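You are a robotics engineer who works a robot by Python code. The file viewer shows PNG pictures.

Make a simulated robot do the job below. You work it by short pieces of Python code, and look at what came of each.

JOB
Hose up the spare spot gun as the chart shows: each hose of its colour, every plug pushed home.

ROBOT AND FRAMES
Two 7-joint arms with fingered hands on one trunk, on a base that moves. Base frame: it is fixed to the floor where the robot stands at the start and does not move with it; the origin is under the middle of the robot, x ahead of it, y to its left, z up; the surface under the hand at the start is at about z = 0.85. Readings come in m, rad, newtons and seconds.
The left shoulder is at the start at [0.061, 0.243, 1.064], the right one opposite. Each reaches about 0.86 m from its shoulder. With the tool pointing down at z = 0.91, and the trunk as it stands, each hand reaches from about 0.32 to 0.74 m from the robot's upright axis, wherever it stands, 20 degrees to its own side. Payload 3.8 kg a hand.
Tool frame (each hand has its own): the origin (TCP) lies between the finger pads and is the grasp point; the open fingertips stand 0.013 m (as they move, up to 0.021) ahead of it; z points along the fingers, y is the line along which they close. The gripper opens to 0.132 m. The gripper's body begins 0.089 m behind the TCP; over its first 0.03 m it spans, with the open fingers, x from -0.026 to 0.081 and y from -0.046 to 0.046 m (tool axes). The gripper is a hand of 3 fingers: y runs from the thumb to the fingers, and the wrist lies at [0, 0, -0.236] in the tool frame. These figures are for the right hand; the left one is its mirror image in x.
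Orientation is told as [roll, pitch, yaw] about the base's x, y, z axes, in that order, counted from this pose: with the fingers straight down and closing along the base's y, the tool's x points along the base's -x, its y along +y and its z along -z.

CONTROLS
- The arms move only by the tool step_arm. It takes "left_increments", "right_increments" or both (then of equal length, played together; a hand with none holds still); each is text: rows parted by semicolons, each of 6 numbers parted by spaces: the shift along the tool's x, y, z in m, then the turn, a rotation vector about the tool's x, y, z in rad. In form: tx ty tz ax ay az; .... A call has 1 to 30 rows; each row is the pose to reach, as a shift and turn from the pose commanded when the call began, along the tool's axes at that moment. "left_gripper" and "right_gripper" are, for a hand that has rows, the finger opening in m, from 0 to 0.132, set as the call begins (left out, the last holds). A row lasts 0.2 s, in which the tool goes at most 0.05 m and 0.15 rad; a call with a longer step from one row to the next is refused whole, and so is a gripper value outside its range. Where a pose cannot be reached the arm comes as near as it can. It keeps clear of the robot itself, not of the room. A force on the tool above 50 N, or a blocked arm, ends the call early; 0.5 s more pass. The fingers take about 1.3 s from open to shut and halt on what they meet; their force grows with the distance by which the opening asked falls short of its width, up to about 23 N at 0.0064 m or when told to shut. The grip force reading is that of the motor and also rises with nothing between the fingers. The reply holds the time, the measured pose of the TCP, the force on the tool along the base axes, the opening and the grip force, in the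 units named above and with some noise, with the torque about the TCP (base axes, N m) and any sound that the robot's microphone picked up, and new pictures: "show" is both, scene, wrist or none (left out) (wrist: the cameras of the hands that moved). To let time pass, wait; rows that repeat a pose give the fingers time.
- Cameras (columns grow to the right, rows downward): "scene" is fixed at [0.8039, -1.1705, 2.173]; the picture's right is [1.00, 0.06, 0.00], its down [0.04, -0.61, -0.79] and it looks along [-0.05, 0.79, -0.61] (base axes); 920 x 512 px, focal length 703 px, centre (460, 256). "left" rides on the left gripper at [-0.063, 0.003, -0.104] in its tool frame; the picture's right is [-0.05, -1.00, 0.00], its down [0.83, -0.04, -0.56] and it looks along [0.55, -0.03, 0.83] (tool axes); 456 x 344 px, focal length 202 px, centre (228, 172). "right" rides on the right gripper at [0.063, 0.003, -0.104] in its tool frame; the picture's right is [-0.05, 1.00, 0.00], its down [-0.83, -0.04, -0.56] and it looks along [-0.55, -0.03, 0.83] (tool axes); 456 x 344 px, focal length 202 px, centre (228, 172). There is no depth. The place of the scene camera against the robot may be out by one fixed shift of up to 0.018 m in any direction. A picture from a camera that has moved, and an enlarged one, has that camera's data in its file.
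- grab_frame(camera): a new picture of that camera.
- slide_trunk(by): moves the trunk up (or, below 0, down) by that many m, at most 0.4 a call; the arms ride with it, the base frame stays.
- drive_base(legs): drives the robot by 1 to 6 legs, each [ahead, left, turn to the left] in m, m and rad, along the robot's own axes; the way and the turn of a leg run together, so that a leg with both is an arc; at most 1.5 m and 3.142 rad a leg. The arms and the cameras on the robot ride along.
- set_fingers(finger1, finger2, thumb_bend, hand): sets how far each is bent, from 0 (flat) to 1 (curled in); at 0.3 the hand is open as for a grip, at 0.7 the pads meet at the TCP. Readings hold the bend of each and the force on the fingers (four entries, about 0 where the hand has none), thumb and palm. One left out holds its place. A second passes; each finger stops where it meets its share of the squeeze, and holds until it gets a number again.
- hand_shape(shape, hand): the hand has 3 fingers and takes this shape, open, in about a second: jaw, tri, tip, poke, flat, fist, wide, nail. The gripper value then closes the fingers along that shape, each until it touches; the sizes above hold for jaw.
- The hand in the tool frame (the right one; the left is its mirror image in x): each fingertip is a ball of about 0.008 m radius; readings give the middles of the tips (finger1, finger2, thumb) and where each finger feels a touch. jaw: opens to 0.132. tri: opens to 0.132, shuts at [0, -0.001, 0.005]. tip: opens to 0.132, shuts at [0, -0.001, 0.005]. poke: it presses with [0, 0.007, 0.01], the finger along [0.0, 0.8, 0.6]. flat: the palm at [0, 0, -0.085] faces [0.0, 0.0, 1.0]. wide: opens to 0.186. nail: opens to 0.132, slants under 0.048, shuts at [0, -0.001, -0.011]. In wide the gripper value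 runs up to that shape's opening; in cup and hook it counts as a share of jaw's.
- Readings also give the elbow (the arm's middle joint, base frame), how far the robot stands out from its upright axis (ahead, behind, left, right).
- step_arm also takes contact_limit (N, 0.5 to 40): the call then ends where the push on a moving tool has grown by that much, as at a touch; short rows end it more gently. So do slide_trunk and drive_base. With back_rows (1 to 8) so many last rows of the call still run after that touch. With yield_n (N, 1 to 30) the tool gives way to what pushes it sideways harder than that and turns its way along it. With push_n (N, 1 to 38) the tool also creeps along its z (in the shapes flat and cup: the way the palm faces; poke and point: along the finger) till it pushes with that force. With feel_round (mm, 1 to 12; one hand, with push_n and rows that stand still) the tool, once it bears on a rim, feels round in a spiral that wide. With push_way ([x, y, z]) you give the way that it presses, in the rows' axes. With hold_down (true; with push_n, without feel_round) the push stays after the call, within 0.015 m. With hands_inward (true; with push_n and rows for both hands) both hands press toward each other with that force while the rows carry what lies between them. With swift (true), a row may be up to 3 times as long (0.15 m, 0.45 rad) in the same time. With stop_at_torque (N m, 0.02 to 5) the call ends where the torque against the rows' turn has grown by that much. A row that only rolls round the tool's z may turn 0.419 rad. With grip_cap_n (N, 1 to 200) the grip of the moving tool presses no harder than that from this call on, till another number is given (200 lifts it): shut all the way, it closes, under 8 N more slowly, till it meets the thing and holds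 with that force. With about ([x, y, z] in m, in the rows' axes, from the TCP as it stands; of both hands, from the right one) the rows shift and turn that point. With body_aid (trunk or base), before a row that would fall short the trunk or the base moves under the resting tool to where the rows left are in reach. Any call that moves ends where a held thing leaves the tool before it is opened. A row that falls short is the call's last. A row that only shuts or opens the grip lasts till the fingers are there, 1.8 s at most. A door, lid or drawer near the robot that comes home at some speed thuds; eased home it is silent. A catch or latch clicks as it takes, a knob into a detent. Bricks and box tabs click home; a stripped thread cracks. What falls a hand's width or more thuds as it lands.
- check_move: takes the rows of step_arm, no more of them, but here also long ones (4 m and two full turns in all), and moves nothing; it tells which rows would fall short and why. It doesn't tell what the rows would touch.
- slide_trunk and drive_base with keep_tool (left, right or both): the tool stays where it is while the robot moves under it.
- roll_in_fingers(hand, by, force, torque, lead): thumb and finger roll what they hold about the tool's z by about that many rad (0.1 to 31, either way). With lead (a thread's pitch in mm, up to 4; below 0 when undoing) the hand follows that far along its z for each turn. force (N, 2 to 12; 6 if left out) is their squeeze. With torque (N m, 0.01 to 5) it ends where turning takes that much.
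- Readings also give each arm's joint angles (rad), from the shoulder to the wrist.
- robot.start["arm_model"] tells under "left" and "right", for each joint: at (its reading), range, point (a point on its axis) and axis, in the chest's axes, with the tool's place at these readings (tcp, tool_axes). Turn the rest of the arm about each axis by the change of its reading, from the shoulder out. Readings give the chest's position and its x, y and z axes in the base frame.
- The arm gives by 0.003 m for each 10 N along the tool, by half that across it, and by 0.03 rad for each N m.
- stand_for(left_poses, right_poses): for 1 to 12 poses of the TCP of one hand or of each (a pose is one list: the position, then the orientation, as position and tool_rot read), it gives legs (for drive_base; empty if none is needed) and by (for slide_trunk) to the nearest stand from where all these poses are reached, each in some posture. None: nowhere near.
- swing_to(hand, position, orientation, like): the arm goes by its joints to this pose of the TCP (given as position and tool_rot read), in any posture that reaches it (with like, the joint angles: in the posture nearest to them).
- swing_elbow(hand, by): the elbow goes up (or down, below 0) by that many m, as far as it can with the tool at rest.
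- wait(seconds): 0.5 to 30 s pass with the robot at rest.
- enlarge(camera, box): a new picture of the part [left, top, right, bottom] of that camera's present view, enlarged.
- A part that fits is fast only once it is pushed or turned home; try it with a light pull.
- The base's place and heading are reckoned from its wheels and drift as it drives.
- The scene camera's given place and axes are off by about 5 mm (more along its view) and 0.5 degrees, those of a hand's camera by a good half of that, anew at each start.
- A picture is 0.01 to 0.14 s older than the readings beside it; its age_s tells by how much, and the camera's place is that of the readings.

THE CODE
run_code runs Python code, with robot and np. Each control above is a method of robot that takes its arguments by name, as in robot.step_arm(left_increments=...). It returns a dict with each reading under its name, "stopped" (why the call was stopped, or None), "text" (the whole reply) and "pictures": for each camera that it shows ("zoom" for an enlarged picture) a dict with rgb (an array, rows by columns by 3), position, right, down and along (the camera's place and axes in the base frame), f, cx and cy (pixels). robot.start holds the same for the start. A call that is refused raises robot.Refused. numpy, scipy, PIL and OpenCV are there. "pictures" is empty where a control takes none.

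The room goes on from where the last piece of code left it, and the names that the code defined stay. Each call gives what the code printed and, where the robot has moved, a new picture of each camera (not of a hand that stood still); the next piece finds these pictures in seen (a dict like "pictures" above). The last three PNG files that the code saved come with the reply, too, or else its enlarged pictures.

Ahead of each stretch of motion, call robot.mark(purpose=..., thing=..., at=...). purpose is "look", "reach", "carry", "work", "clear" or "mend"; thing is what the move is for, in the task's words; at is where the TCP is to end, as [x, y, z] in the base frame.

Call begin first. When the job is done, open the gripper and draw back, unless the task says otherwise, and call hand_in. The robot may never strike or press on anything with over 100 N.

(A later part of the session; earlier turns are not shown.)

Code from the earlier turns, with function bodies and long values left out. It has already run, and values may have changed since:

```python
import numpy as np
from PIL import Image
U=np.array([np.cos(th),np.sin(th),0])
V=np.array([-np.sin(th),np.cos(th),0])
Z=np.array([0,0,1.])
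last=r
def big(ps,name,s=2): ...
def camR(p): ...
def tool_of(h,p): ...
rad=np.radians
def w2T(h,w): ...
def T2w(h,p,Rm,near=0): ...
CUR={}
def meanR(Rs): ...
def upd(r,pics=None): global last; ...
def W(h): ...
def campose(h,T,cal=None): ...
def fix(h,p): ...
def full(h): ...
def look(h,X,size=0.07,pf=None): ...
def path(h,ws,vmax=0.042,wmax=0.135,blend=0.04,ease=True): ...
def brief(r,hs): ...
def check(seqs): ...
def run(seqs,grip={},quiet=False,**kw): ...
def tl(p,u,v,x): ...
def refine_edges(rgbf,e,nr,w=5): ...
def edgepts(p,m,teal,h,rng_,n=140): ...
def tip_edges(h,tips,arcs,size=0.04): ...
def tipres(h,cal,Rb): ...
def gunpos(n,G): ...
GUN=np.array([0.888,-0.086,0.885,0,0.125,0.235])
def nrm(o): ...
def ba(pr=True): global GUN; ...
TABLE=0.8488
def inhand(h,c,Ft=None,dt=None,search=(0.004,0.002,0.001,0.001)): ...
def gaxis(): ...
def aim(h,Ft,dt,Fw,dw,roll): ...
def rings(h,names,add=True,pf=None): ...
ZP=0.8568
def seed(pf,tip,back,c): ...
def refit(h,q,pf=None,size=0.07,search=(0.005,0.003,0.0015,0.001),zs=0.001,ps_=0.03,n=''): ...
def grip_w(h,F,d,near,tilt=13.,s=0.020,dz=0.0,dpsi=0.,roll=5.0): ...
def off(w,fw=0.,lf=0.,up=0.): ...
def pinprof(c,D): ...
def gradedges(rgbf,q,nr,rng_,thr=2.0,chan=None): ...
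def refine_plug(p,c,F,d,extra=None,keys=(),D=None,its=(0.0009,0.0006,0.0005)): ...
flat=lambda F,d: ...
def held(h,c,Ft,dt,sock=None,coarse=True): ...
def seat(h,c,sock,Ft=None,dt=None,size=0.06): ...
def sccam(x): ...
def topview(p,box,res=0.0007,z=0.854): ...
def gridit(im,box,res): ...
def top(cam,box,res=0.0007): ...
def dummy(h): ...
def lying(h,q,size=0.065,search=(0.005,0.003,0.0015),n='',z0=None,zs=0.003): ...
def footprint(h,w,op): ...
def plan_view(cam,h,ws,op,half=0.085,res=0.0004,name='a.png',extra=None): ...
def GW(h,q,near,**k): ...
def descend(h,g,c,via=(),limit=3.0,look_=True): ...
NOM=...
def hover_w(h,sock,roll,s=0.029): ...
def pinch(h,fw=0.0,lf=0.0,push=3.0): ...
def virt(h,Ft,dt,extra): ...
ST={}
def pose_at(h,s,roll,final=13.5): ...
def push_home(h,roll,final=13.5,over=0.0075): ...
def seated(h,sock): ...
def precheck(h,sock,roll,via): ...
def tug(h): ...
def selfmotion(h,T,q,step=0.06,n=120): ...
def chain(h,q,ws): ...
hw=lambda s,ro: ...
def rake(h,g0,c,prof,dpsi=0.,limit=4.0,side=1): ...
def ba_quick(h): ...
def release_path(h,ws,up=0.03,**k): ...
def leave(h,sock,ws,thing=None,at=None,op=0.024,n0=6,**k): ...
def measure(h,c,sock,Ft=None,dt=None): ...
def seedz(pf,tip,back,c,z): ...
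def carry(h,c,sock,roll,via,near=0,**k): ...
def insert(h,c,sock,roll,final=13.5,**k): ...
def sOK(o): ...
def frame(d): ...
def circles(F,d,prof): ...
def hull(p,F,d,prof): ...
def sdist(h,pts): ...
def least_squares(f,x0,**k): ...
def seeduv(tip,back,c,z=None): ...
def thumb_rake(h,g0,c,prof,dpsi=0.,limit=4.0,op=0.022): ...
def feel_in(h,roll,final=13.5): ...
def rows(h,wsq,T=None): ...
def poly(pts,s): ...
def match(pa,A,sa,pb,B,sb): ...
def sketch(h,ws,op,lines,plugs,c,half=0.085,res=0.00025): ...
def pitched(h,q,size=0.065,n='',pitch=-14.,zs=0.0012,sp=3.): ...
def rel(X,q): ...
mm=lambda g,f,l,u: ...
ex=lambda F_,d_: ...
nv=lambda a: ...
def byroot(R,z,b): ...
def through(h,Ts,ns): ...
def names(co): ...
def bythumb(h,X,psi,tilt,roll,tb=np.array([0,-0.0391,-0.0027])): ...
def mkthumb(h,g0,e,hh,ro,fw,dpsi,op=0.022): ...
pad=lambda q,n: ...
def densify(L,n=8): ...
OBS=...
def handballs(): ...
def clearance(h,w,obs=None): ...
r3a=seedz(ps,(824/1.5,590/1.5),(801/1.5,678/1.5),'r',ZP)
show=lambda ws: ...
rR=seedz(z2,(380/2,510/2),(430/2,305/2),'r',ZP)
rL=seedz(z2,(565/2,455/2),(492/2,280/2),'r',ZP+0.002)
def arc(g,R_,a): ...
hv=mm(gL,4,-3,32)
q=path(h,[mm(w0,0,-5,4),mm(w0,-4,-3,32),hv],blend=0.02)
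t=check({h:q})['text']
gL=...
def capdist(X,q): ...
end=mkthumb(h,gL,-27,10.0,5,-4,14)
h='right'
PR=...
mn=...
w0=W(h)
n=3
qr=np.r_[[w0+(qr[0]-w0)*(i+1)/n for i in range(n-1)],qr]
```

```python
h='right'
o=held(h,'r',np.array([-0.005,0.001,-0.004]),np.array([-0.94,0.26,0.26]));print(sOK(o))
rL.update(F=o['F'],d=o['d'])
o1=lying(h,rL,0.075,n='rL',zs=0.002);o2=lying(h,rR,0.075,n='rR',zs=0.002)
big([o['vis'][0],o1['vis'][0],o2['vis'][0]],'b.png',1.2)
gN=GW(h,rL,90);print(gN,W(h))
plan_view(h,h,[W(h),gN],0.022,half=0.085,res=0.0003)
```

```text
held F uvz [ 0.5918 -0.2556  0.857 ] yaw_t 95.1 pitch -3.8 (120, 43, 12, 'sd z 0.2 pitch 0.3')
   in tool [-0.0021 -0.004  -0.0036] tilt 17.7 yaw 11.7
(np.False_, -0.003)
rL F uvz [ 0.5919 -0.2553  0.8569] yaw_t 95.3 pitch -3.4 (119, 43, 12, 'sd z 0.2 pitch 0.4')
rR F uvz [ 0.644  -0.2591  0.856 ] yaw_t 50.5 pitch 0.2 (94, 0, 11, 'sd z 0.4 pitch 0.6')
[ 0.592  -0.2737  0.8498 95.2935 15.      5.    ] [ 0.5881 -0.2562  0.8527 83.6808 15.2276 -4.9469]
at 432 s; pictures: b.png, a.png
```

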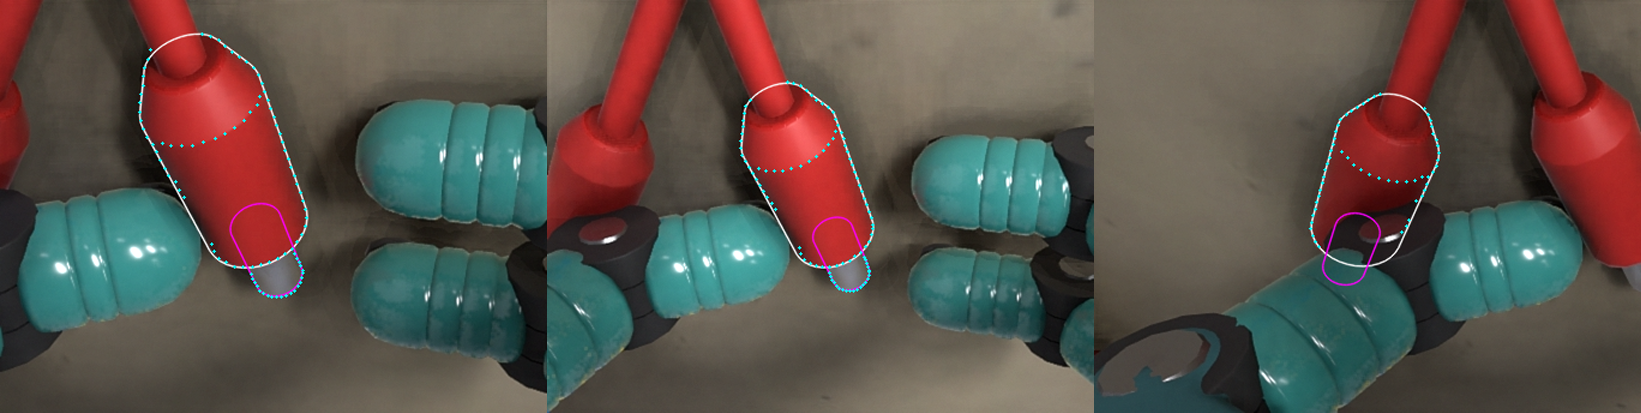

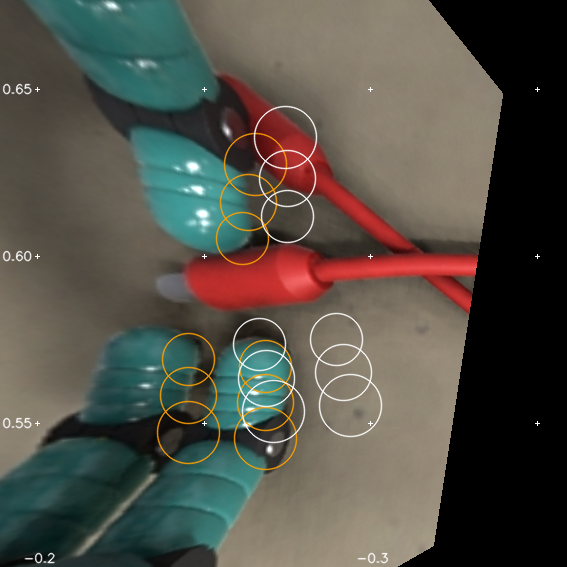

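```python
h='right'
fp=footprint(h,W(h),0.022);print('now',[round(1000*(capdist(X,rR)-r_),1) for X,r_ in fp[6:]],round(1000*min(X[2]-r_-TABLE for X,r_ in fp),1),'thumb h',round(1000*(fp[6][0][2]-TABLE-0.001),1))
PR=[(13.5,17.3,-4.8,14,-10.5),(11,17.3,-4,10,-8),(7.5,17,-3,6,-5),(3.5,16.2,-1.5,2.5,-2),(-0.5,14.8,0.5,0,1),(-4.5,13,2.5,-1.5,3.5),(-8.5,11.4,4.3,-2.5,5.5),(-12,10.5,5,-3.3,7.5)]
mn=9
for p_ in PR:
    w=mkthumb(h,gN,*p_);fp=footprint(h,w,0.022);a=min(capdist(X,rR)-r_ for X,r_ in fp[6:]);b=min(X[2]-r_-TABLE for X,r_ in fp);mn=min(mn,a,b)
    print(p_,round(a*1000,1),round(b*1000,1),np.round(w,4))
end=mkthumb(h,gN,-12,10.0,5,-3.3,7.5)
qr=np.array([mkthumb(h,gN,*p_) for p_ in PR]+[end+[0,0,dz/1000,0,0,0] for dz in(-0.7,-1.8,-2.8,-3.6)])
t=check({h:qr})['text'];print(t[:200])
if mn>0.0012 and t.startswith('every'):
    robot.mark(purpose='reach',thing='plug of the loose red hose',at=list(w2T(h,end)[0]))
    r=run({h:qr},contact_limit=4.0);print(np.round((W(h)-end)[:3]*1000,1))
    o=held(h,'r',np.array([-0.019,-0.004,-0.002]),np.array([-0.966,0,0.259]));print(sOK(o));big(o['vis'],'a.png',1)
```

```text
now [np.float64(14.2), np.float64(7.1), np.float64(2.6)] 1.5 thumb h 16.5
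(13.5, 17.3, -4.8, 14, -10.5) 3.7 2.4 [ 0.5869 -0.2566  0.8535 84.7935 15.     -4.8   ]
(11, 17.3, -4, 10, -8) 3.2 3.0 [ 0.5844 -0.2617  0.8538 87.2935 15.     -4.    ]
(7.5, 17, -3, 6, -5) 2.7 3.4 [ 0.5808 -0.267   0.8539 90.2935 15.     -3.    ]
(3.5, 16.2, -1.5, 2.5, -2) 2.6 3.6 [ 0.5767 -0.2719  0.8536 93.2935 15.     -1.5   ]
(-0.5, 14.8, 0.5, 0, 1) 3.5 3.6 [ 0.5724 -0.2759  0.8529 96.2935 15.      0.5   ]
(-4.5, 13, 2.5, -1.5, 3.5) 5.4 3.2 [ 0.5682 -0.2788  0.8518 98.7935 15.      2.5   ]
(-8.5, 11.4, 4.3, -2.5, 5.5) 8.0 2.8 [  0.564   -0.2809   0.8509 100.7935  15.       4.3   ]
(-12, 10.5, 5, -3.3, 7.5) 11.0 2.4 [  0.5605  -0.2828   0.8503 102.7935  15.       5.    ]
every row is in reach
right fingertips at the last pose, as now bent (base frame): [[0.623, -0.039, 0.855], [0.609, -0.02, 0.861], [0.646, -0.006, 0.855]]
t=434.8 right w= [  0.5624  -0.2832   0.8503 102.9678  15.0905   5.5765] F(uvz) [-0.6 -0.1  2. ] width 0.0217 grip 0.2 fing [1.1, 0.0, 0.1, 0.0, 0.9, 0.0]
   >> stopped in row 11 (right hand): the force on the tool changed by as much as was asked; the commanded pose now lies on the row's line, as far along as the tool got ['right_touch: [[0.0162, 0.0143, -0.0029], -, [0.0043, -0.02, -0.0049]]', "right joints allow a turn about the tool's z of: [5.411, -0.524]", "stopped in row 11 (right hand): the force on the tool changed by as much as was asked; the commanded pose now lies on the row's line, as far along as the tool got"]
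[ 1.9 -0.4  0.6]
held F uvz [ 0.5606 -0.2623  0.8572] yaw_t 107.9 pitch -3.0 (120, 32, 11, 'sd z 0.2 pitch 0.3')
   in tool [-0.0219 -0.0023 -0.0015] tilt 18.5 yaw 4.6
(np.True_, 0.003)
at 435 s; pictures: scene, right, a.png
```

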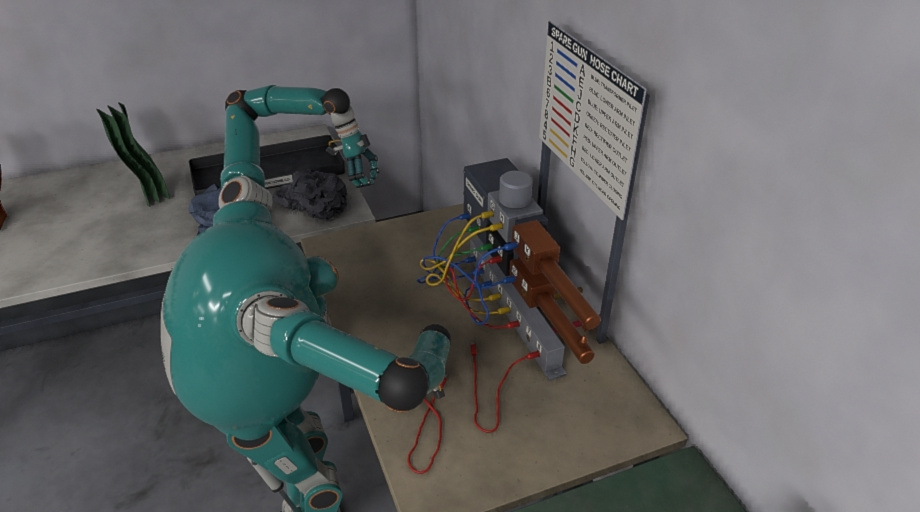

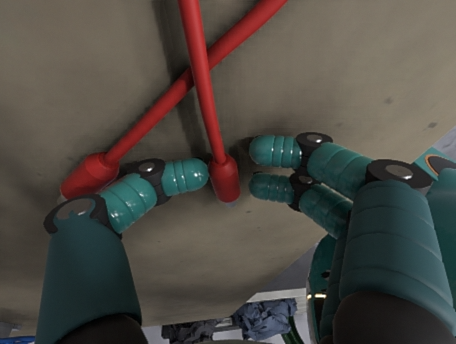

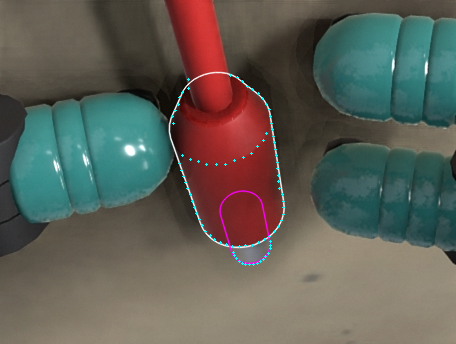

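```python
h='right'
w0=W(h)
via=[w0+[0,0,0.012,0,0,0],[0.575,-0.295,0.905,98,15,5],[0.68,-0.315,0.915,52,14,5],[0.775,-0.285,0.908,16,13,5],[0.825,-0.245,0.892,5,12,5]]
print(precheck(h,'7',5,via))
wv=hover_w(h,'7',5);print(wv)
q=path(h,[np.array(v,float) for v in via]+[wv]);print(len(q))
for w in list(q[-8:])+[wv+[0.03,0,0,0,2,0]]:print(np.round(w,3),{k:v for k,v in clearance(h,w).items() if v[0]<25})
```

```text
every row is in reach
True
[ 0.8398 -0.2344  0.8801  3.174  11.2484  5.    ]
16
[ 0.698 -0.309  0.914 44.996 13.805  5.   ] {}
[ 0.718 -0.303  0.912 37.538 13.598  5.   ] {}
[ 0.738 -0.297  0.911 30.08  13.391  5.   ] {}
[ 0.758 -0.29   0.909 22.622 13.182  5.   ] {}
[ 0.781 -0.279  0.905 15.169 12.85   5.   ] {}
[ 0.811 -0.256  0.896  8.158 12.27   5.   ] {'b3': (12, (0.012, 0.055, -0.045))}
[ 0.831 -0.241  0.887  4.329 11.703  5.   ] {'b3': (4, (0.012, 0.055, -0.045))}
[ 0.84  -0.234  0.88   3.174 11.248  5.   ] {'b3': (13, (0.012, 0.043, -0.065)), 'r1': (15, (-0.012, 0.042, -0.02))}
[ 0.87  -0.234  0.88   3.174 13.248  5.   ] {'r1': (11, (0.012, 0.042, -0.02))}
at 435 s; pictures: scene
```

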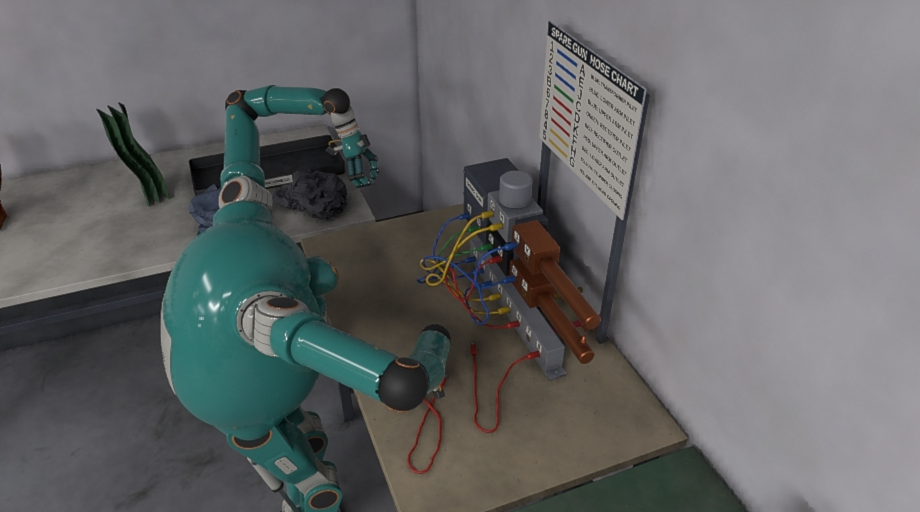

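```python
h='right'
robot.mark(purpose='reach',thing='plug of the loose red hose',at=list(CUR[h][0]))
ok=pinch(h,0.0033)
if ok:
    w0=W(h)
    via=[w0+[0,0,0.012,0,0,0],[0.575,-0.295,0.905,98,15,5],[0.68,-0.315,0.915,52,14,5],[0.78,-0.29,0.91,16,13,5],[0.828,-0.256,0.897,5,12,5]]
    ok=carry(h,'r','7',5,via,blend=0.025) and insert(h,'r','7',5)
print(ok)
```

```text
t=435.9 right w= [  0.5613  -0.2791   0.8496 102.8807  15.0398   5.6785] F(uvz) [-1.1 -1.1  3.6] width 0.0111 grip 12.1 fing [3.4, 0.0, 0.1, 0.1, 1.3, 0.0]
   >> None ['left_mean force: [-0.3, 0.12, 0.24]', 'right_mean force: [-0.2, -0.53, 2.01]', 'right_touch: [[0.0141, 0.0028, -0.0067], -, [0.0016, -0.0142, -0.0086]]', "right joints allow a turn about the tool's z of: [5.411, -0.524]"]
t=439.8 right w= [ 0.8405 -0.2324  0.8799  3.7108 11.5902  5.2697] F(uvz) [0.4 0.1 0.3] width 0.0074 grip 15.9 fing [7.2, 7.1, 0.0, 0.1, 15.7, 0.0]
   >> None ['right_touch: [[0.0092, 0.004, -0.0106], [-0.0108, 0.0062, -0.0084], [0.0006, -0.009, -0.0121]]', "right joints allow a turn about the tool's z of: [3.84, -2.094]"]
held F uvz [ 0.8659 -0.2337  0.8836] yaw_t 3.0 pitch -3.7 (66, 36, 9, 'sd z 0.6 pitch 0.5')
   in tool [-0.0255 -0.0027  0.0012] tilt 15.2 yaw -1.1
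   ring off(vz mm) [ 0.  -0.7] r 0.01026 q 0.83
   tip-socket (uvz mm) [-7.6  3.7 -1.2]
t=441.7 right w= [ 0.8549 -0.2348  0.8776  0.7779 14.8313  4.6738] F(uvz) [-1.3  1.  -0.8] width 0.0073 grip 16.1 fing [7.2, 7.1, 0.0, 0.0, 15.3, 0.0]
   >> None ['right_touch: [[0.0093, 0.0046, -0.011], [-0.0114, 0.0062, -0.0082], [0.0007, -0.0094, -0.0117]]', "right joints allow a turn about the tool's z of: [3.665, -2.269]"]
   body 9.6 mm from the ring
t=443.3 right w= [ 0.865  -0.2339  0.8766  0.808  14.6065  4.6576] F(uvz) [-17.8   1.4  -1.6] width 0.0066 grip 23.3 fing [12.3, 11.1, 0.0, 0.1, 21.5, 0.0]
   >> None ['right_touch: [[0.0094, 0.004, -0.0112], [-0.0126, 0.0074, -0.0076], [0.0004, -0.0082, -0.0108]]', "right joints allow a turn about the tool's z of: [3.84, -2.094]"]
RESULT False
False
at 443 s; pictures: scene, right, a.png
```

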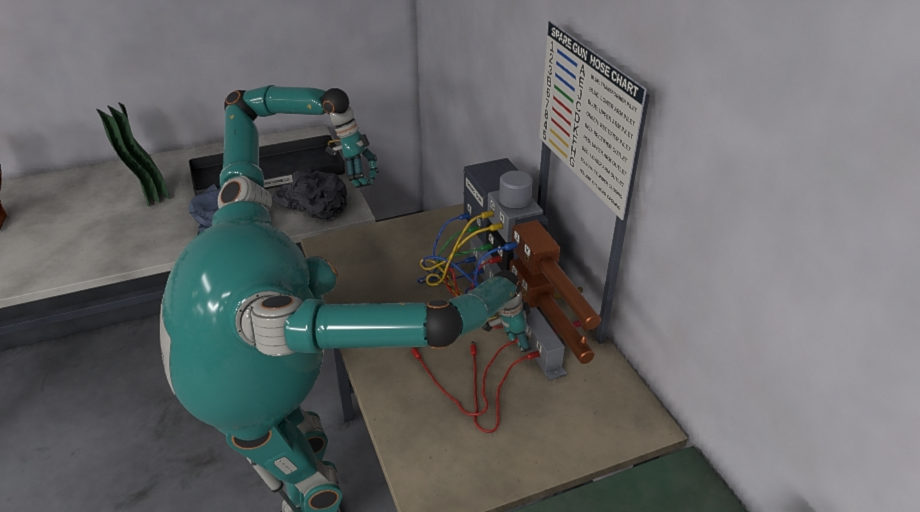

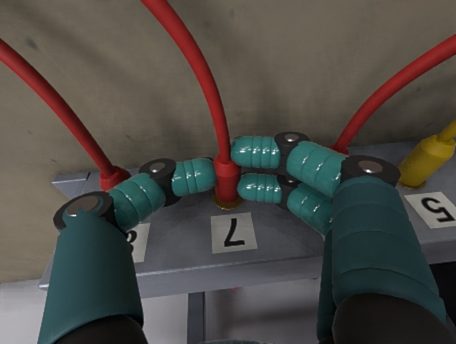

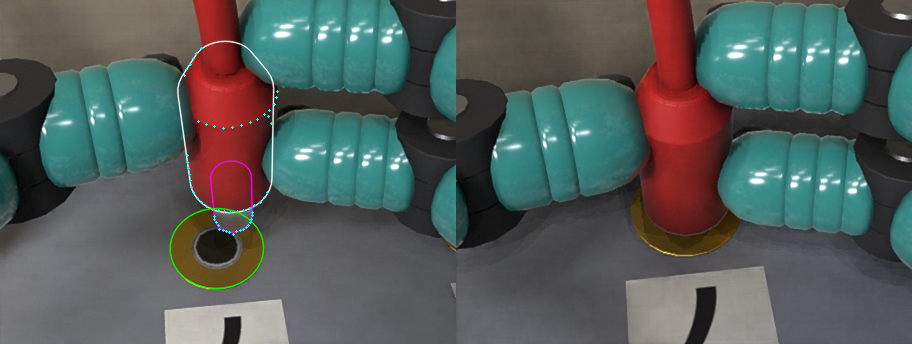

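```python
h='right'
print(last['text'][:1500])
o=held(h,'r',ST['o']['Ft'],ST['o']['dt'],'7')
z=robot.enlarge(camera='scene',box=[490,315,560,365])['pictures']['zoom']
Image.fromarray(z['rgb']).save('b.png')
big([o['vis'][0],np.clip(o['zp']['rgb']*1.5,0,255).astype(np.uint8)],'a.png',2)
print(NOM[h],ST['s'])
```

```text
time: 443.3
left_position: [0.4634, 0.4614, 1.1574]
left_tool_rot: [0.092, 0.385, 2.956]
left_wrist_force: [-0.5, -0.1, -0.1]
left_wrist_torque: [0.0, -0.05, 0.0]
left_width: 0.0233
left_gripper_force: 0.0
left_shape: nail
left_bend: [0.68, 0.68, 0.52]
left_finger forces: [0.0, 0.0, 0.0, 0.0, 0.0, 0.1]
left_fingertips: [[-0.0123, 0.0213, -0.0107], [0.0119, 0.0198, -0.011], [-0.0003, -0.0211, -0.0119]]
left_joint angles: [2.344, 1.829, -1.714, 2.164, -1.03, 1.337, 1.724]
left_elbow: [0.0998, 0.575, 1.3185]
right_position: [0.882, 0.1574, 0.8763]
right_tool_rot: [0.083, -0.254, 0.434]
right_wrist_force: [-16.7, -6.4, -1.6]
right_wrist_torque: [0.07, -0.15, 0.03]
right_width: 0.0066
right_gripper_force: 23.3
right_shape: nail
right_bend: [0.74, 0.73, 0.56]
right_finger forces: [12.3, 11.1, 0.0, 0.1, 21.5, 0.0]
right_fingertips: [[0.0119, 0.0088, -0.011], [-0.0115, 0.0115, -0.0106], [0.0002, -0.0141, -0.0135]]
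right_touch: [[0.0094, 0.004, -0.0112], [-0.0126, 0.0074, -0.0076], [0.0004, -0.0082, -0.0108]]
right_joint angles: [1.67, 0.855, -1.682, 1.297, 1.644, -0.965, -0.778]
right_elbow: [0.7057, -0.1322, 1.2051]
right joints allow a turn about the tool's z of: [3.84, -2.094]
trunk travel left (down, up): [-0.471, 0.011]
robot x, y, heading: [0.2436, 0.0609, 0.436]
stands out: [0.634, 0.28, 0.607, 0.446]
chest position: [0.2385, 0.0574, 1.1746]
chest axes: [[0.8921, 0.4173, -0.173], [-0.4237, 0.9058, -0.0001], [0.1566, 0.0734, 0.9849]]
held F uvz [ 0.8867 -0.2364  0.8833] yaw_t 0.2 pitch -1.5 (63, 30, 8, 'sd z 0.4 pitch 0.3')
   in tool [-0.0226 -0.0022 -0.0013] tilt 16.0 yaw -0.7
   ring off(vz mm) [ 0.2 -0.9] r 0.01043 q 0.53
   tip-socket (uvz mm) [13.2  0.1 -0.5]
(array([-0.021 , -0.003 , -0.0005]), array([-0.9802, -0.055 ,  0.19  ])) 0.00960939421088302
at 443 s; pictures: b.png, a.png
```

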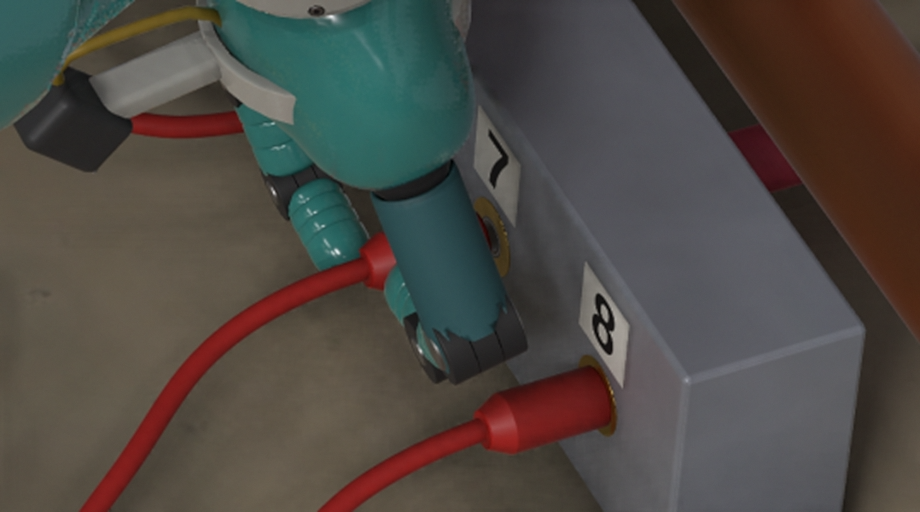

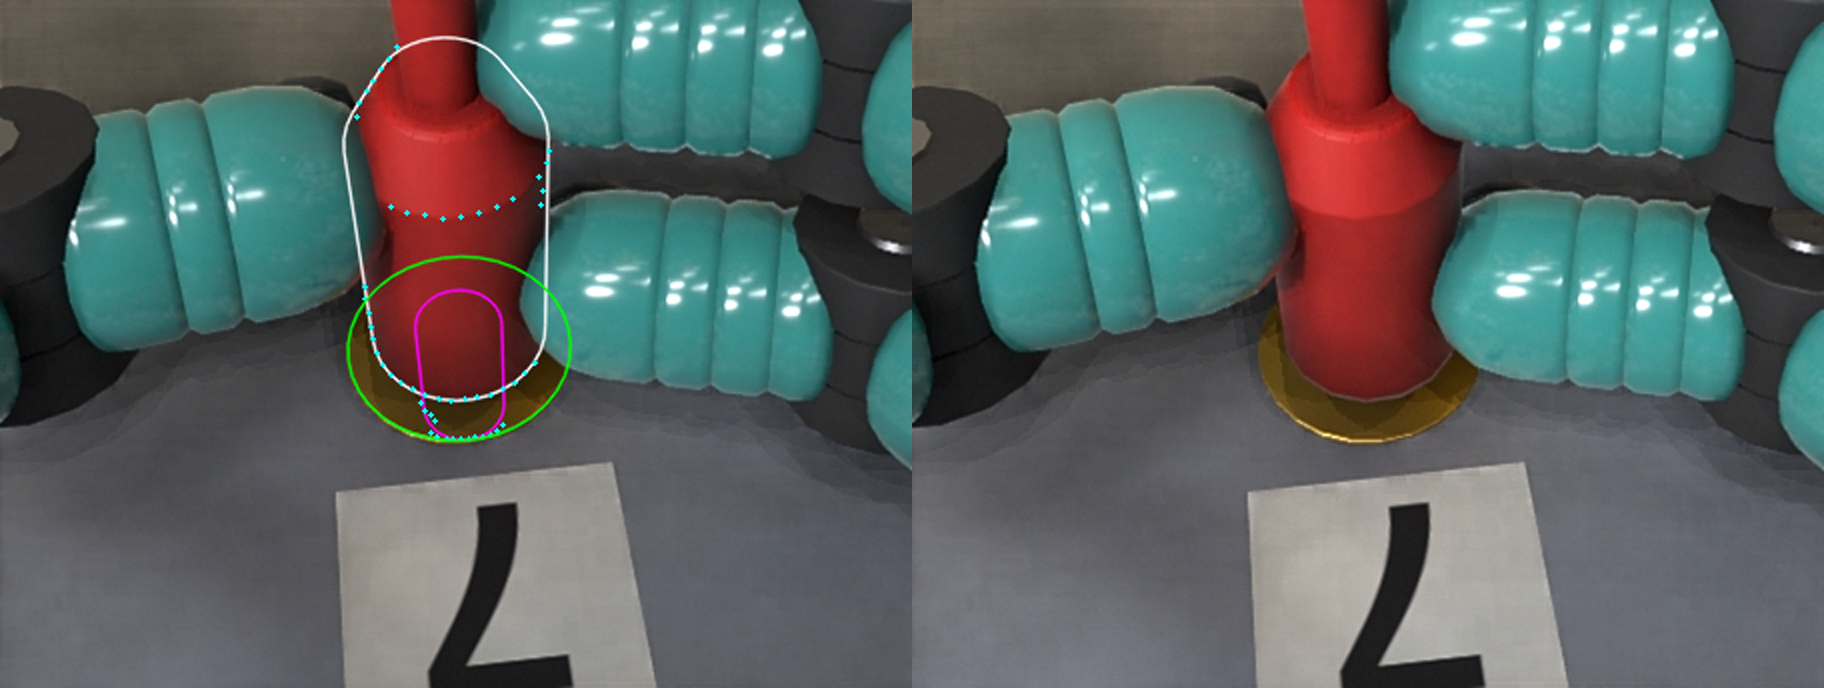

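```python
h='right'
robot.mark(purpose='work',thing='push plug home in socket 7',at=list(gunpos('7',GUN)-0.019*U))
w0=W(h);w0c=w0+[0.0015,0,0,0,0,0]
q=np.array([w0+[d,0,0.0003,0,0,0] for d in (0.0035,0.005,0.0065,0.008,0.0095)])
r=run({h:q},contact_limit=10.0);ST['snap']='snap' in r['text'] or 'click' in r['text'];print(ST['snap'])
ok=ST['snap'] and tug(h)
ST['vis']=[];seated(h,'7');big(ST['vis'],'a.png',2);print(ok)
```

```text
t=445.0 right w= [ 0.8681 -0.2343  0.8761  0.9056 14.6191  4.4809] F(uvz) [-8.2 -0.2  0.9] width 0.0067 grip 23.3 fing [10.9, 11.7, 0.0, 0.1, 22.8, 0.0]
   >> stopped in row 5 (right hand): the force on the tool changed by as much as was asked; the commanded pose now lies on the row's line, as far along as the tool got ['right_touch: [[0.0097, 0.0031, -0.0109], [-0.0114, 0.0059, -0.0072], [-0.0008, -0.0091, -0.0113]]', "right joints allow a turn about the tool's z of: [3.84, -2.094]", 'heard: snap', "stopped in row 5 (right hand): the force on the tool changed by as much as was asked; the commanded pose now lies on the row's line, as far along as the tool got"]
True
t=445.8 right w= [ 0.8683 -0.2346  0.8752  0.869  14.7656  4.5457] F(uvz) [4.5 0.7 1.4] width 0.0063 grip 23.2 fing [8.8, 11.3, 0.0, 0.0, 20.9, 0.0]
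   >> None ['left_mean force: [0.56, 0.22, 0.11]', 'right_mean force: [4.19, 2.35, 1.75]', 'right_touch: [[0.0087, 0.0038, -0.0091], [-0.0119, 0.0063, -0.0082], [0.0, -0.0085, -0.0112]]', "right joints allow a turn about the tool's z of: [3.84, -2.094]"]
   pull 4.8 N, hand came back -0.2 mm
True
at 446 s; pictures: scene, a.png
```

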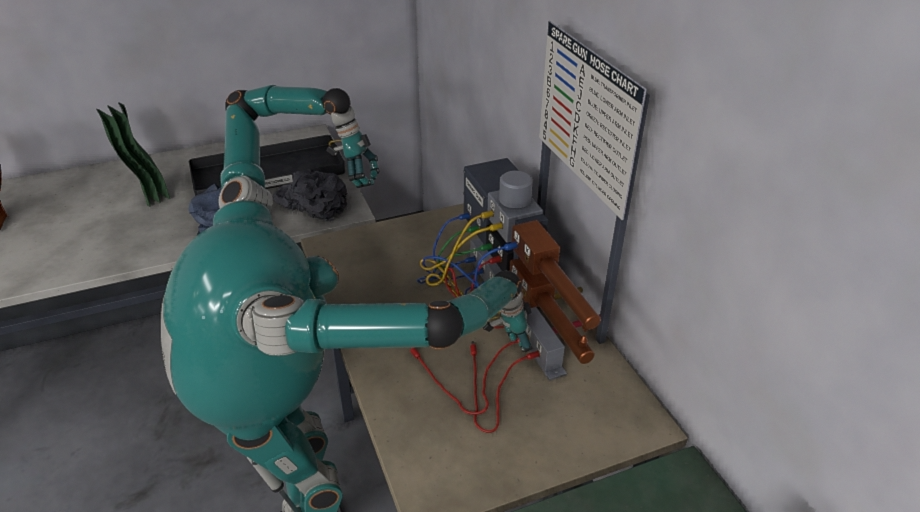

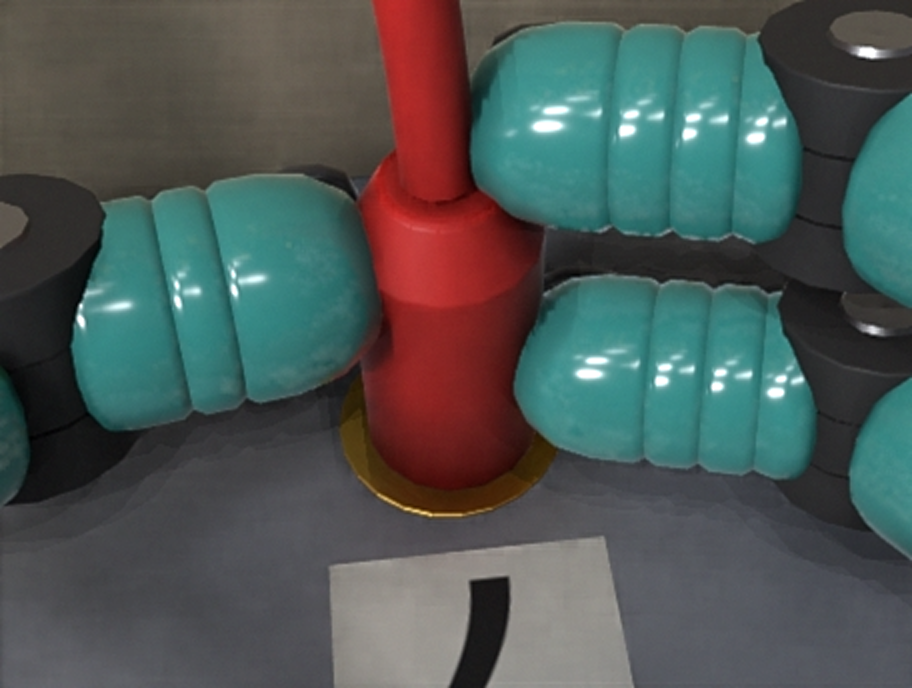

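```python
h='right'
a=top('scene',(0.45,0.90,-0.52,-0.08),0.0007);Image.fromarray(a).save('a.png')
d=np.cos(rad(76))*U+np.sin(rad(76))*V
r3a.update(F=0.753*U-0.1845*V+ZP*Z,d=d)
g=GW(h,r3a,76);print(g)
ws=[[0.84,-0.255,0.915,5,14,5],[0.785,-0.275,0.915,32,15,5],[0.748,-0.24,0.903,64,15,5],mm(g,-4,0,26)]
q=release_path(h,ws)
for w in q[3:]:print(np.round(w,3),{k:v for k,v in clearance(h,w).items() if v[0]<25})
print(check({h:q})['text'][:100])
```

```text
[ 0.747  -0.2019  0.8498 76.     15.      5.    ]
[ 0.864 -0.235  0.892  0.881 15.323  4.547] {'r1': (19, (0.012, 0.042, -0.02))}
[ 0.846 -0.251  0.913  4.677 14.421  4.897] {'b3': (20, (0.012, 0.055, -0.045))}
[ 0.829 -0.26   0.915 11.811 14.252  5.   ] {'b3': (21, (0.012, 0.055, -0.045))}
[ 0.815 -0.265  0.915 18.956 14.517  5.   ] {}
[ 0.8   -0.271  0.915 26.1   14.781  5.   ] {}
[ 0.787 -0.272  0.914 33.247 14.969  5.   ] {}
[ 0.778 -0.266  0.912 40.396 15.     5.   ] {}
[ 0.77  -0.258  0.909 47.546 15.     5.   ] {}
[ 0.762 -0.25   0.906 54.695 15.     5.   ] {}
[ 0.754 -0.241  0.903 61.844 15.     5.   ] {}
[ 0.75  -0.226  0.892 68.922 15.     5.   ] {}
[ 0.749 -0.213  0.881 73.641 15.     5.   ] {}
[ 0.749 -0.206  0.876 76.    15.     5.   ] {}
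every row is in reach
right fingertips at the last pose, as now bent (base frame): [[0.757, 0.117, 0
at 446 s; pictures: scene, a.png
```

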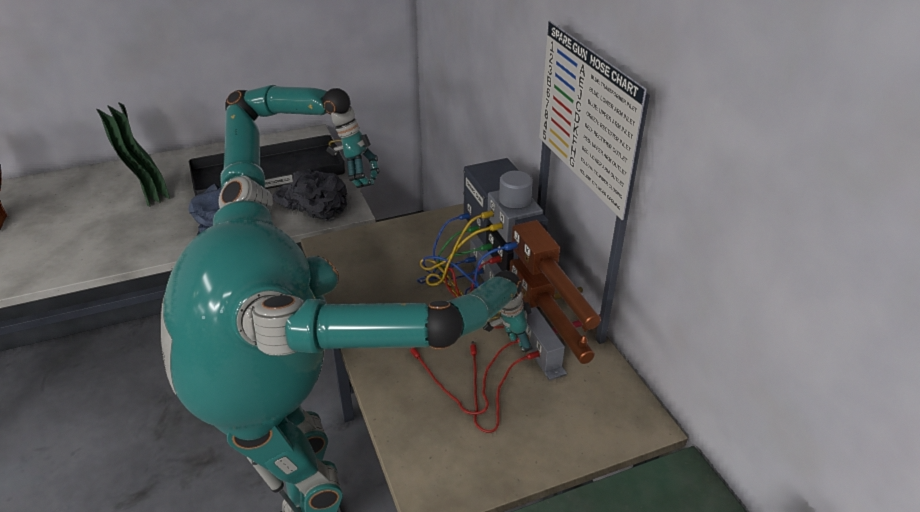

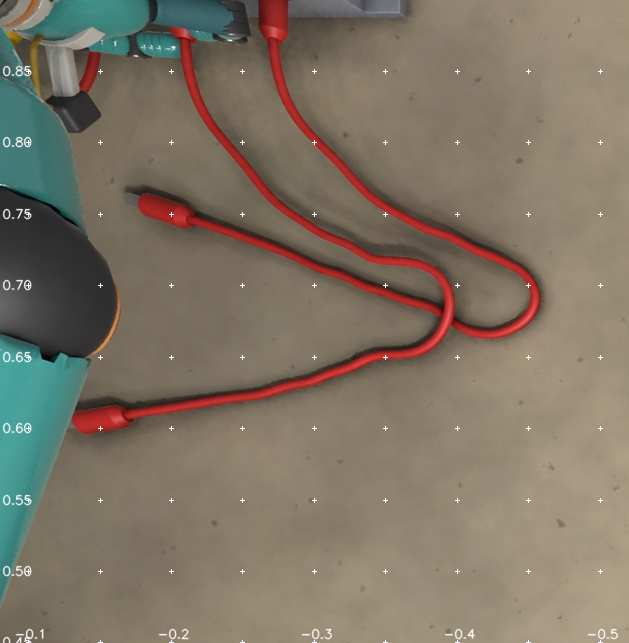

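```python
h='right'
d=np.cos(rad(73))*U+np.sin(rad(73))*V
r3a.update(F=0.755*U-0.1835*V+ZP*Z,d=d)
g=GW(h,r3a,73)
ws=[[0.84,-0.255,0.915,5,14,5],[0.785,-0.275,0.915,32,15,5],[0.75,-0.24,0.903,62,15,5],mm(g,-5,0,26)]
if leave(h,'7',ws,thing='free plug of the red hose from socket 8',at=g,op=0.023):
    o=lying(h,r3a,0.07,n='r3a',zs=0.002)
    g=GW(h,r3a,73);print(g)
    plan_view(h,h,[g],0.023,half=0.085,extra=o['vis'][0])
    print(hover_w(h,'F',5))
```

```text
t=449.3 right w= [ 0.7449 -0.2067  0.8753 72.8625 14.7308  5.3181] F(uvz) [ 0.6 -0.7 -0.8] width 0.0237 grip 0.0 fing [0.1, 0.1, 0.0, 0.0, 0.0, 0.1]
   >> None ["right joints allow a turn about the tool's z of: [5.585, -0.873]"]
r3a F uvz [ 0.7556 -0.1867  0.8566] yaw_t 71.5 pitch 0.4 (129, 47, 11, 'sd z 0.3 pitch 0.3')
[ 0.7482 -0.2037  0.8498 71.5211 15.      5.    ]
[ 0.8398 -0.1944  1.0051  3.174  11.2484  5.    ]
at 449 s; pictures: scene, right, a.png
```

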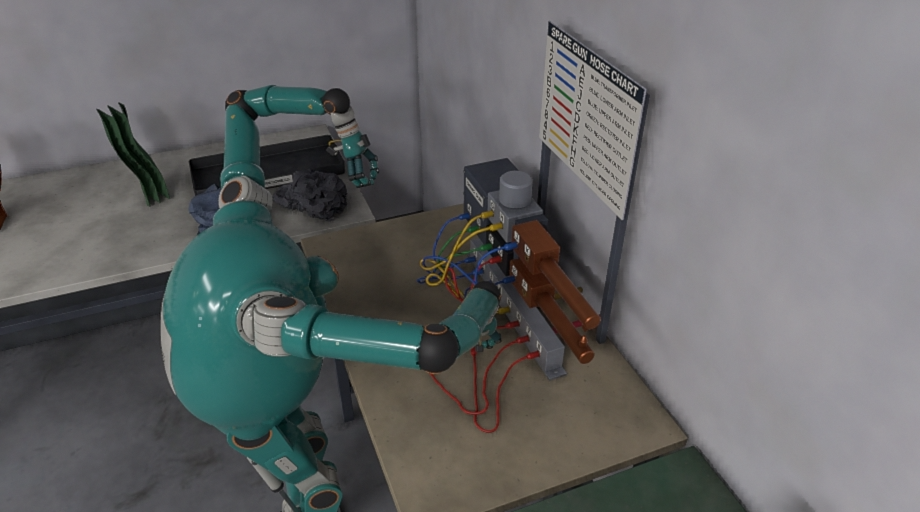

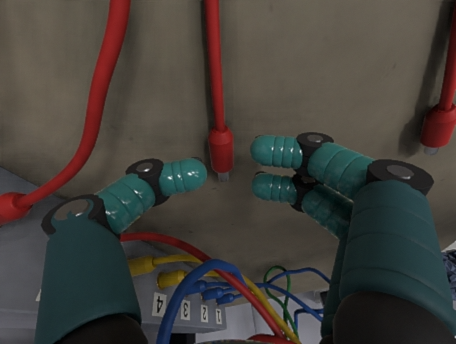

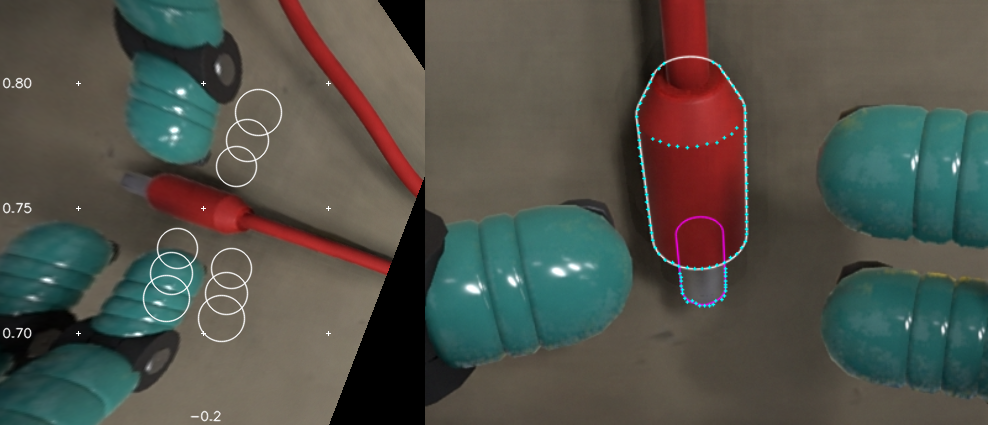

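```python
h='right'
for ro in (5,8):
    via=[mm(g,-3,0,14),[0.745,-0.235,0.905,62,15,5],[0.77,-0.265,0.975,30,14,6],[0.825,-0.228,1.015,7,12,ro]]
    wv=hover_w(h,'F',ro);print(wv)
    q=path(h,[np.array(v,float) for v in via]+[wv],blend=0.025)
    for w in list(q)+[wv+[0.03,0,0,0,2,0]]:print(np.round(w,3),{k:v for k,v in clearance(h,w).items() if v[0]<22})
    print(precheck(h,'F',ro,via))
print(np.round(OBS['b3'][::max(1,len(OBS['b3'])//25)],3))
```

```text
[ 0.8398 -0.1944  1.0051  3.174  11.2484  5.    ]
[ 0.747 -0.211  0.871 70.13  14.975  5.029] {}
[ 0.746 -0.229  0.896 63.821 14.987  5.013] {}
[ 0.749 -0.24   0.916 56.814 14.838  5.162] {}
[ 0.755 -0.246  0.932 49.81  14.619  5.381] {}
[ 0.76  -0.253  0.947 42.807 14.4    5.6  ] {}
[ 0.765 -0.26   0.962 35.803 14.181  5.819] {}
[ 0.774 -0.261  0.977 28.801 13.861  5.901] {}
[ 0.79  -0.252  0.989 21.819 13.289  5.644] {}
[ 0.806 -0.241  1.001 14.842 12.682  5.341] {}
[ 0.823 -0.227  1.012  7.937 12.037  5.058] {}
[ 0.835 -0.205  1.008  4.438 11.497  5.   ] {}
[ 0.84  -0.194  1.005  3.174 11.248  5.   ] {'blu': (15, (0.012, 0.042, -0.02)), 'b3': (19, (0.012, 0.055, -0.045))}
[ 0.87  -0.194  1.005  3.174 13.248  5.   ] {'blu': (19, (0.012, 0.042, -0.02)), 'b3': (19, (0, 0.018, -0.11))}
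every row is in reach
True
[ 0.8398 -0.1942  1.0053  3.1929 11.4159  8.    ]
[ 0.747 -0.211  0.871 70.127 14.975  5.029] {}
[ 0.746 -0.229  0.896 63.811 14.987  5.013] {}
[ 0.749 -0.24   0.916 56.796 14.837  5.163] {}
[ 0.755 -0.246  0.932 49.784 14.618  5.382] {}
[ 0.76  -0.253  0.947 42.772 14.399  5.601] {}
[ 0.765 -0.26   0.962 35.761 14.18   5.82 ] {}
[ 0.774 -0.261  0.977 28.758 13.858  6.142] {}
[ 0.79  -0.252  0.989 21.786 13.286  6.714] {}
[ 0.806 -0.241  1.001 14.82  12.68   7.32 ] {}
[ 0.823 -0.227  1.012  7.924 12.053  7.884] {}
[ 0.835 -0.205  1.008  4.447 11.608  8.   ] {}
[ 0.84  -0.194  1.005  3.193 11.416  8.   ] {'blu': (17, (0.012, 0.042, -0.02)), 'b3': (20, (0.012, 0.055, -0.045))}
[ 0.87  -0.194  1.005  3.193 13.416  8.   ] {'blu': (21, (0.012, 0.042, -0.02))}
every row is in reach
True
[[ 0.857 -0.137  1.12 ]
 [ 0.836 -0.136  1.114]
 [ 0.82  -0.135  1.11 ]
 [ 0.807 -0.132  1.096]
 [ 0.797 -0.13   1.085]
 [ 0.792 -0.128  1.067]
 [ 0.788 -0.127  1.054]
 [ 0.786 -0.129  1.041]
 [ 0.784 -0.131  1.032]
 [ 0.785 -0.138  1.021]
 [ 0.785 -0.144  1.013]
 [ 0.786 -0.147  1.   ]
 [ 0.787 -0.15   0.991]
 [ 0.789 -0.158  0.981]
 [ 0.79  -0.164  0.974]
 [ 0.792 -0.173  0.966]
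 [ 0.793 -0.179  0.96 ]
 [ 0.792 -0.182  0.948]
 [ 0.791 -0.185  0.939]
 [ 0.79  -0.179  0.928]
 [ 0.789 -0.175  0.92 ]
 [ 0.782 -0.169  0.913]
 [ 0.777 -0.164  0.908]
 [ 0.774 -0.149  0.903]
 [ 0.771 -0.138  0.9  ]
 [ 0.771 -0.119  0.899]]
at 449 s; pictures: scene
```

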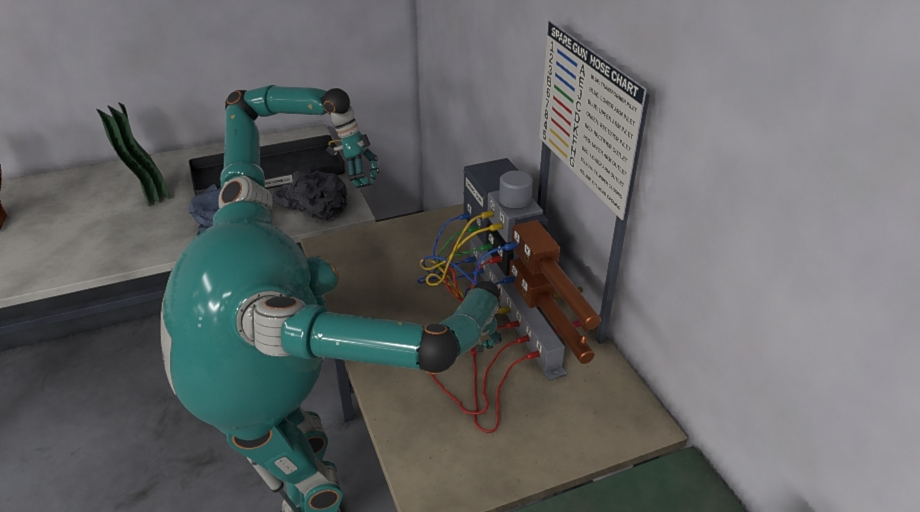

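```python
h='right'
def push_home(h,roll,final=13.5,over=0.0105):
    w0=W(h);ss=[s for s in(0.0045,0.002,0,-0.002,-0.004,-0.006,-0.0075,-0.009,-over) if s<ST['s']]
    base=pose_at(h,ST['s'],roll,final);q=np.array([w0+pose_at(h,s,roll,final)-base for s in ss])
    r=run({h:q},contact_limit=23.0);ST['snap']='snap' in r['text'] or 'click' in r['text'];return ST['snap']
robot.mark(purpose='reach',thing='free plug of the red hose from socket 8',at=list(w2T(h,g)[0]))
o=descend(h,g,'r');ok,fw=sOK(o);print(ok,fw)
ok=ok and pinch(h,fw)
if ok:
    via=[mm(W(h),-3,0,14),[0.745,-0.235,0.905,62,15,5],[0.77,-0.26,0.975,30,14,5],[0.822,-0.222,1.014,7,12,5]]
    ok=carry(h,'r','F',5,via,blend=0.025) and insert(h,'r','F',5)
print(ok)
```

```text
t=451.9 right w= [ 0.7496 -0.2018  0.8501 71.8303 14.7811  5.2247] F(uvz) [ 1.  -0.   0.1] width 0.0237 grip 0.0 fing [0.9, 0.0, 0.0, 0.0, 0.2, 0.0]
   >> stopped in row 10 (right hand): the force on the tool changed by as much as was asked; the commanded pose now lies on the row's line, as far along as the tool got ['right_touch: [[0.0155, 0.0143, -0.0033], -, -]', "right joints allow a turn about the tool's z of: [5.585, -1.047]", "stopped in row 10 (right hand): the force on the tool changed by as much as was asked; the commanded pose now lies on the row's line, as far along as the tool got"]
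   height over plan 0.4 mm
held F uvz [ 0.7556 -0.1867  0.8575] yaw_t 71.6 pitch 0.3 (129, 38, 11, 'sd z 0.2 pitch 0.2')
   in tool [-0.0176 -0.0003 -0.003 ] tilt 14.4 yaw -0.2
   s=19.4
True -0.0013183603073634066
t=453.0 right w= [ 0.749  -0.202   0.8484 71.8274 14.7414  5.2928] F(uvz) [-0.6  0.4  2. ] width 0.0116 grip 23.0 fing [6.6, 5.8, 0.1, 0.1, 10.2, 0.0]
   >> None ['left_mean force: [-0.27, 0.09, -0.09]', 'right_mean force: [-1.17, -0.25, 2.49]', 'right_touch: [[0.0116, 0.0074, -0.0092], [-0.0123, 0.0077, -0.0074], [-0.0005, -0.0077, -0.0113]]', "right joints allow a turn about the tool's z of: [5.585, -1.047]"]
t=456.0 right w= [ 0.8405 -0.1963  1.0066  2.8998 11.5584  5.1931] F(uvz) [ 0.6 -0.6 -0.6] width 0.0095 grip 16.1 fing [5.5, 6.9, 0.1, 0.0, 12.7, 0.0]
   >> None ['right_touch: [[0.0085, 0.0068, -0.0108], [-0.0105, 0.0069, -0.008], [-0.0009, -0.0085, -0.0103]]', "right joints allow a turn about the tool's z of: [3.84, -2.094]"]
held F uvz [ 0.8588 -0.1982  1.0135] yaw_t 0.2 pitch -0.8 (51, 40, 10, 'sd z 0.3 pitch 0.3')
   in tool [-0.0192 -0.0022 -0.0033] tilt 12.1 yaw -2.7
   ring off(vz mm) [-0.3  0.4] r 0.01051 q 0.86
   tip-socket (uvz mm) [-14.6  -1.2   3.4]
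t=458.3 right w= [ 0.8617 -0.1944  1.0017  2.6118 13.1449  5.0662] F(uvz) [-4.   0.2 -0.5] width 0.0091 grip 22.5 fing [7.3, 9.1, 0.0, 0.1, 16.8, 0.1]
   >> None ['right_touch: [[0.0093, 0.006, -0.0107], [-0.0124, 0.0068, -0.0075], [-0.0008, -0.0081, -0.0098]]', "right joints allow a turn about the tool's z of: [4.189, -2.094]"]
   body 9.6 mm from the ring
t=460.3 right w= [ 0.8736 -0.1949  1.0012  2.8524 13.3158  5.1603] F(uvz) [-22.9  -2.8  -0.2] width 0.0093 grip 22.8 fing [12.5, 10.0, 0.0, 0.0, 24.2, 0.1]
   >> None ['right_touch: [[0.0103, 0.0069, -0.0104], [-0.013, 0.0055, -0.0073], [-0.0016, -0.0087, -0.0083]]', "right joints allow a turn about the tool's z of: [4.014, -2.094]", 'heard: snap']
t=461.5 right w= [ 0.8727 -0.1953  1.0012  2.7358 13.833   5.2353] F(uvz) [ 2.7 -0.5  0.9] width 0.0086 grip 23.4 fing [7.7, 9.3, 0.0, 0.1, 18.2, 0.2]
   >> None ['left_mean force: [-0.06, 0.03, -0.13]', 'right_mean force: [2.39, 0.19, 0.42]', 'right_touch: [[0.0085, 0.0058, -0.0104], [-0.0131, 0.0058, -0.0059], [-0.0014, -0.0074, -0.0092]]', "right joints allow a turn about the tool's z of: [4.189, -2.094]"]
   pull 2.2 N, hand came back 0.9 mm
RESULT True
True
at 462 s; pictures: scene, right, a.png
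```

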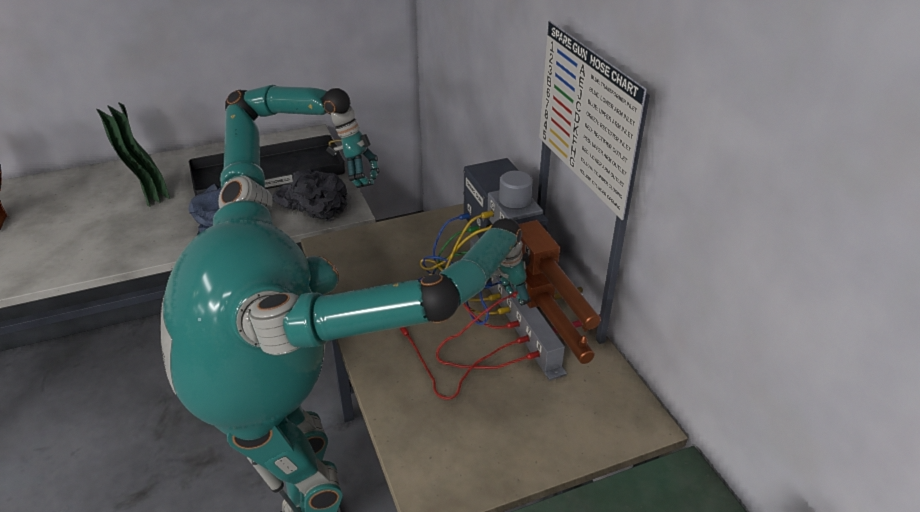

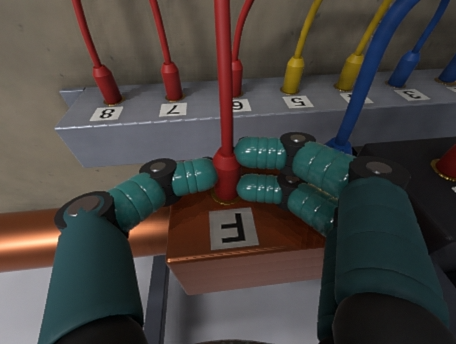

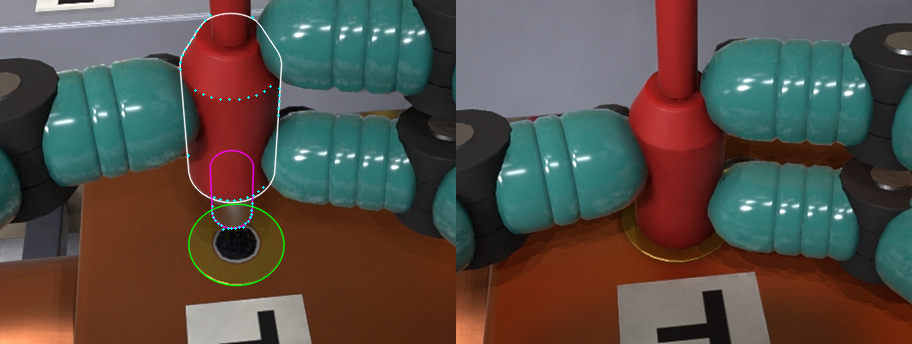

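```python
a=top('scene',(0.45,0.90,-0.46,0.06),0.0008);b=top('left',(0.45,0.90,-0.46,0.06),0.0008)
Image.fromarray(np.concatenate([a,b],1)).save('a.png')
z=robot.enlarge(camera='scene',box=[385,270,565,410])['pictures']['zoom'];Image.fromarray(z['rgb']).save('b.png')
```

```text
at 462 s; pictures: a.png, b.png
```

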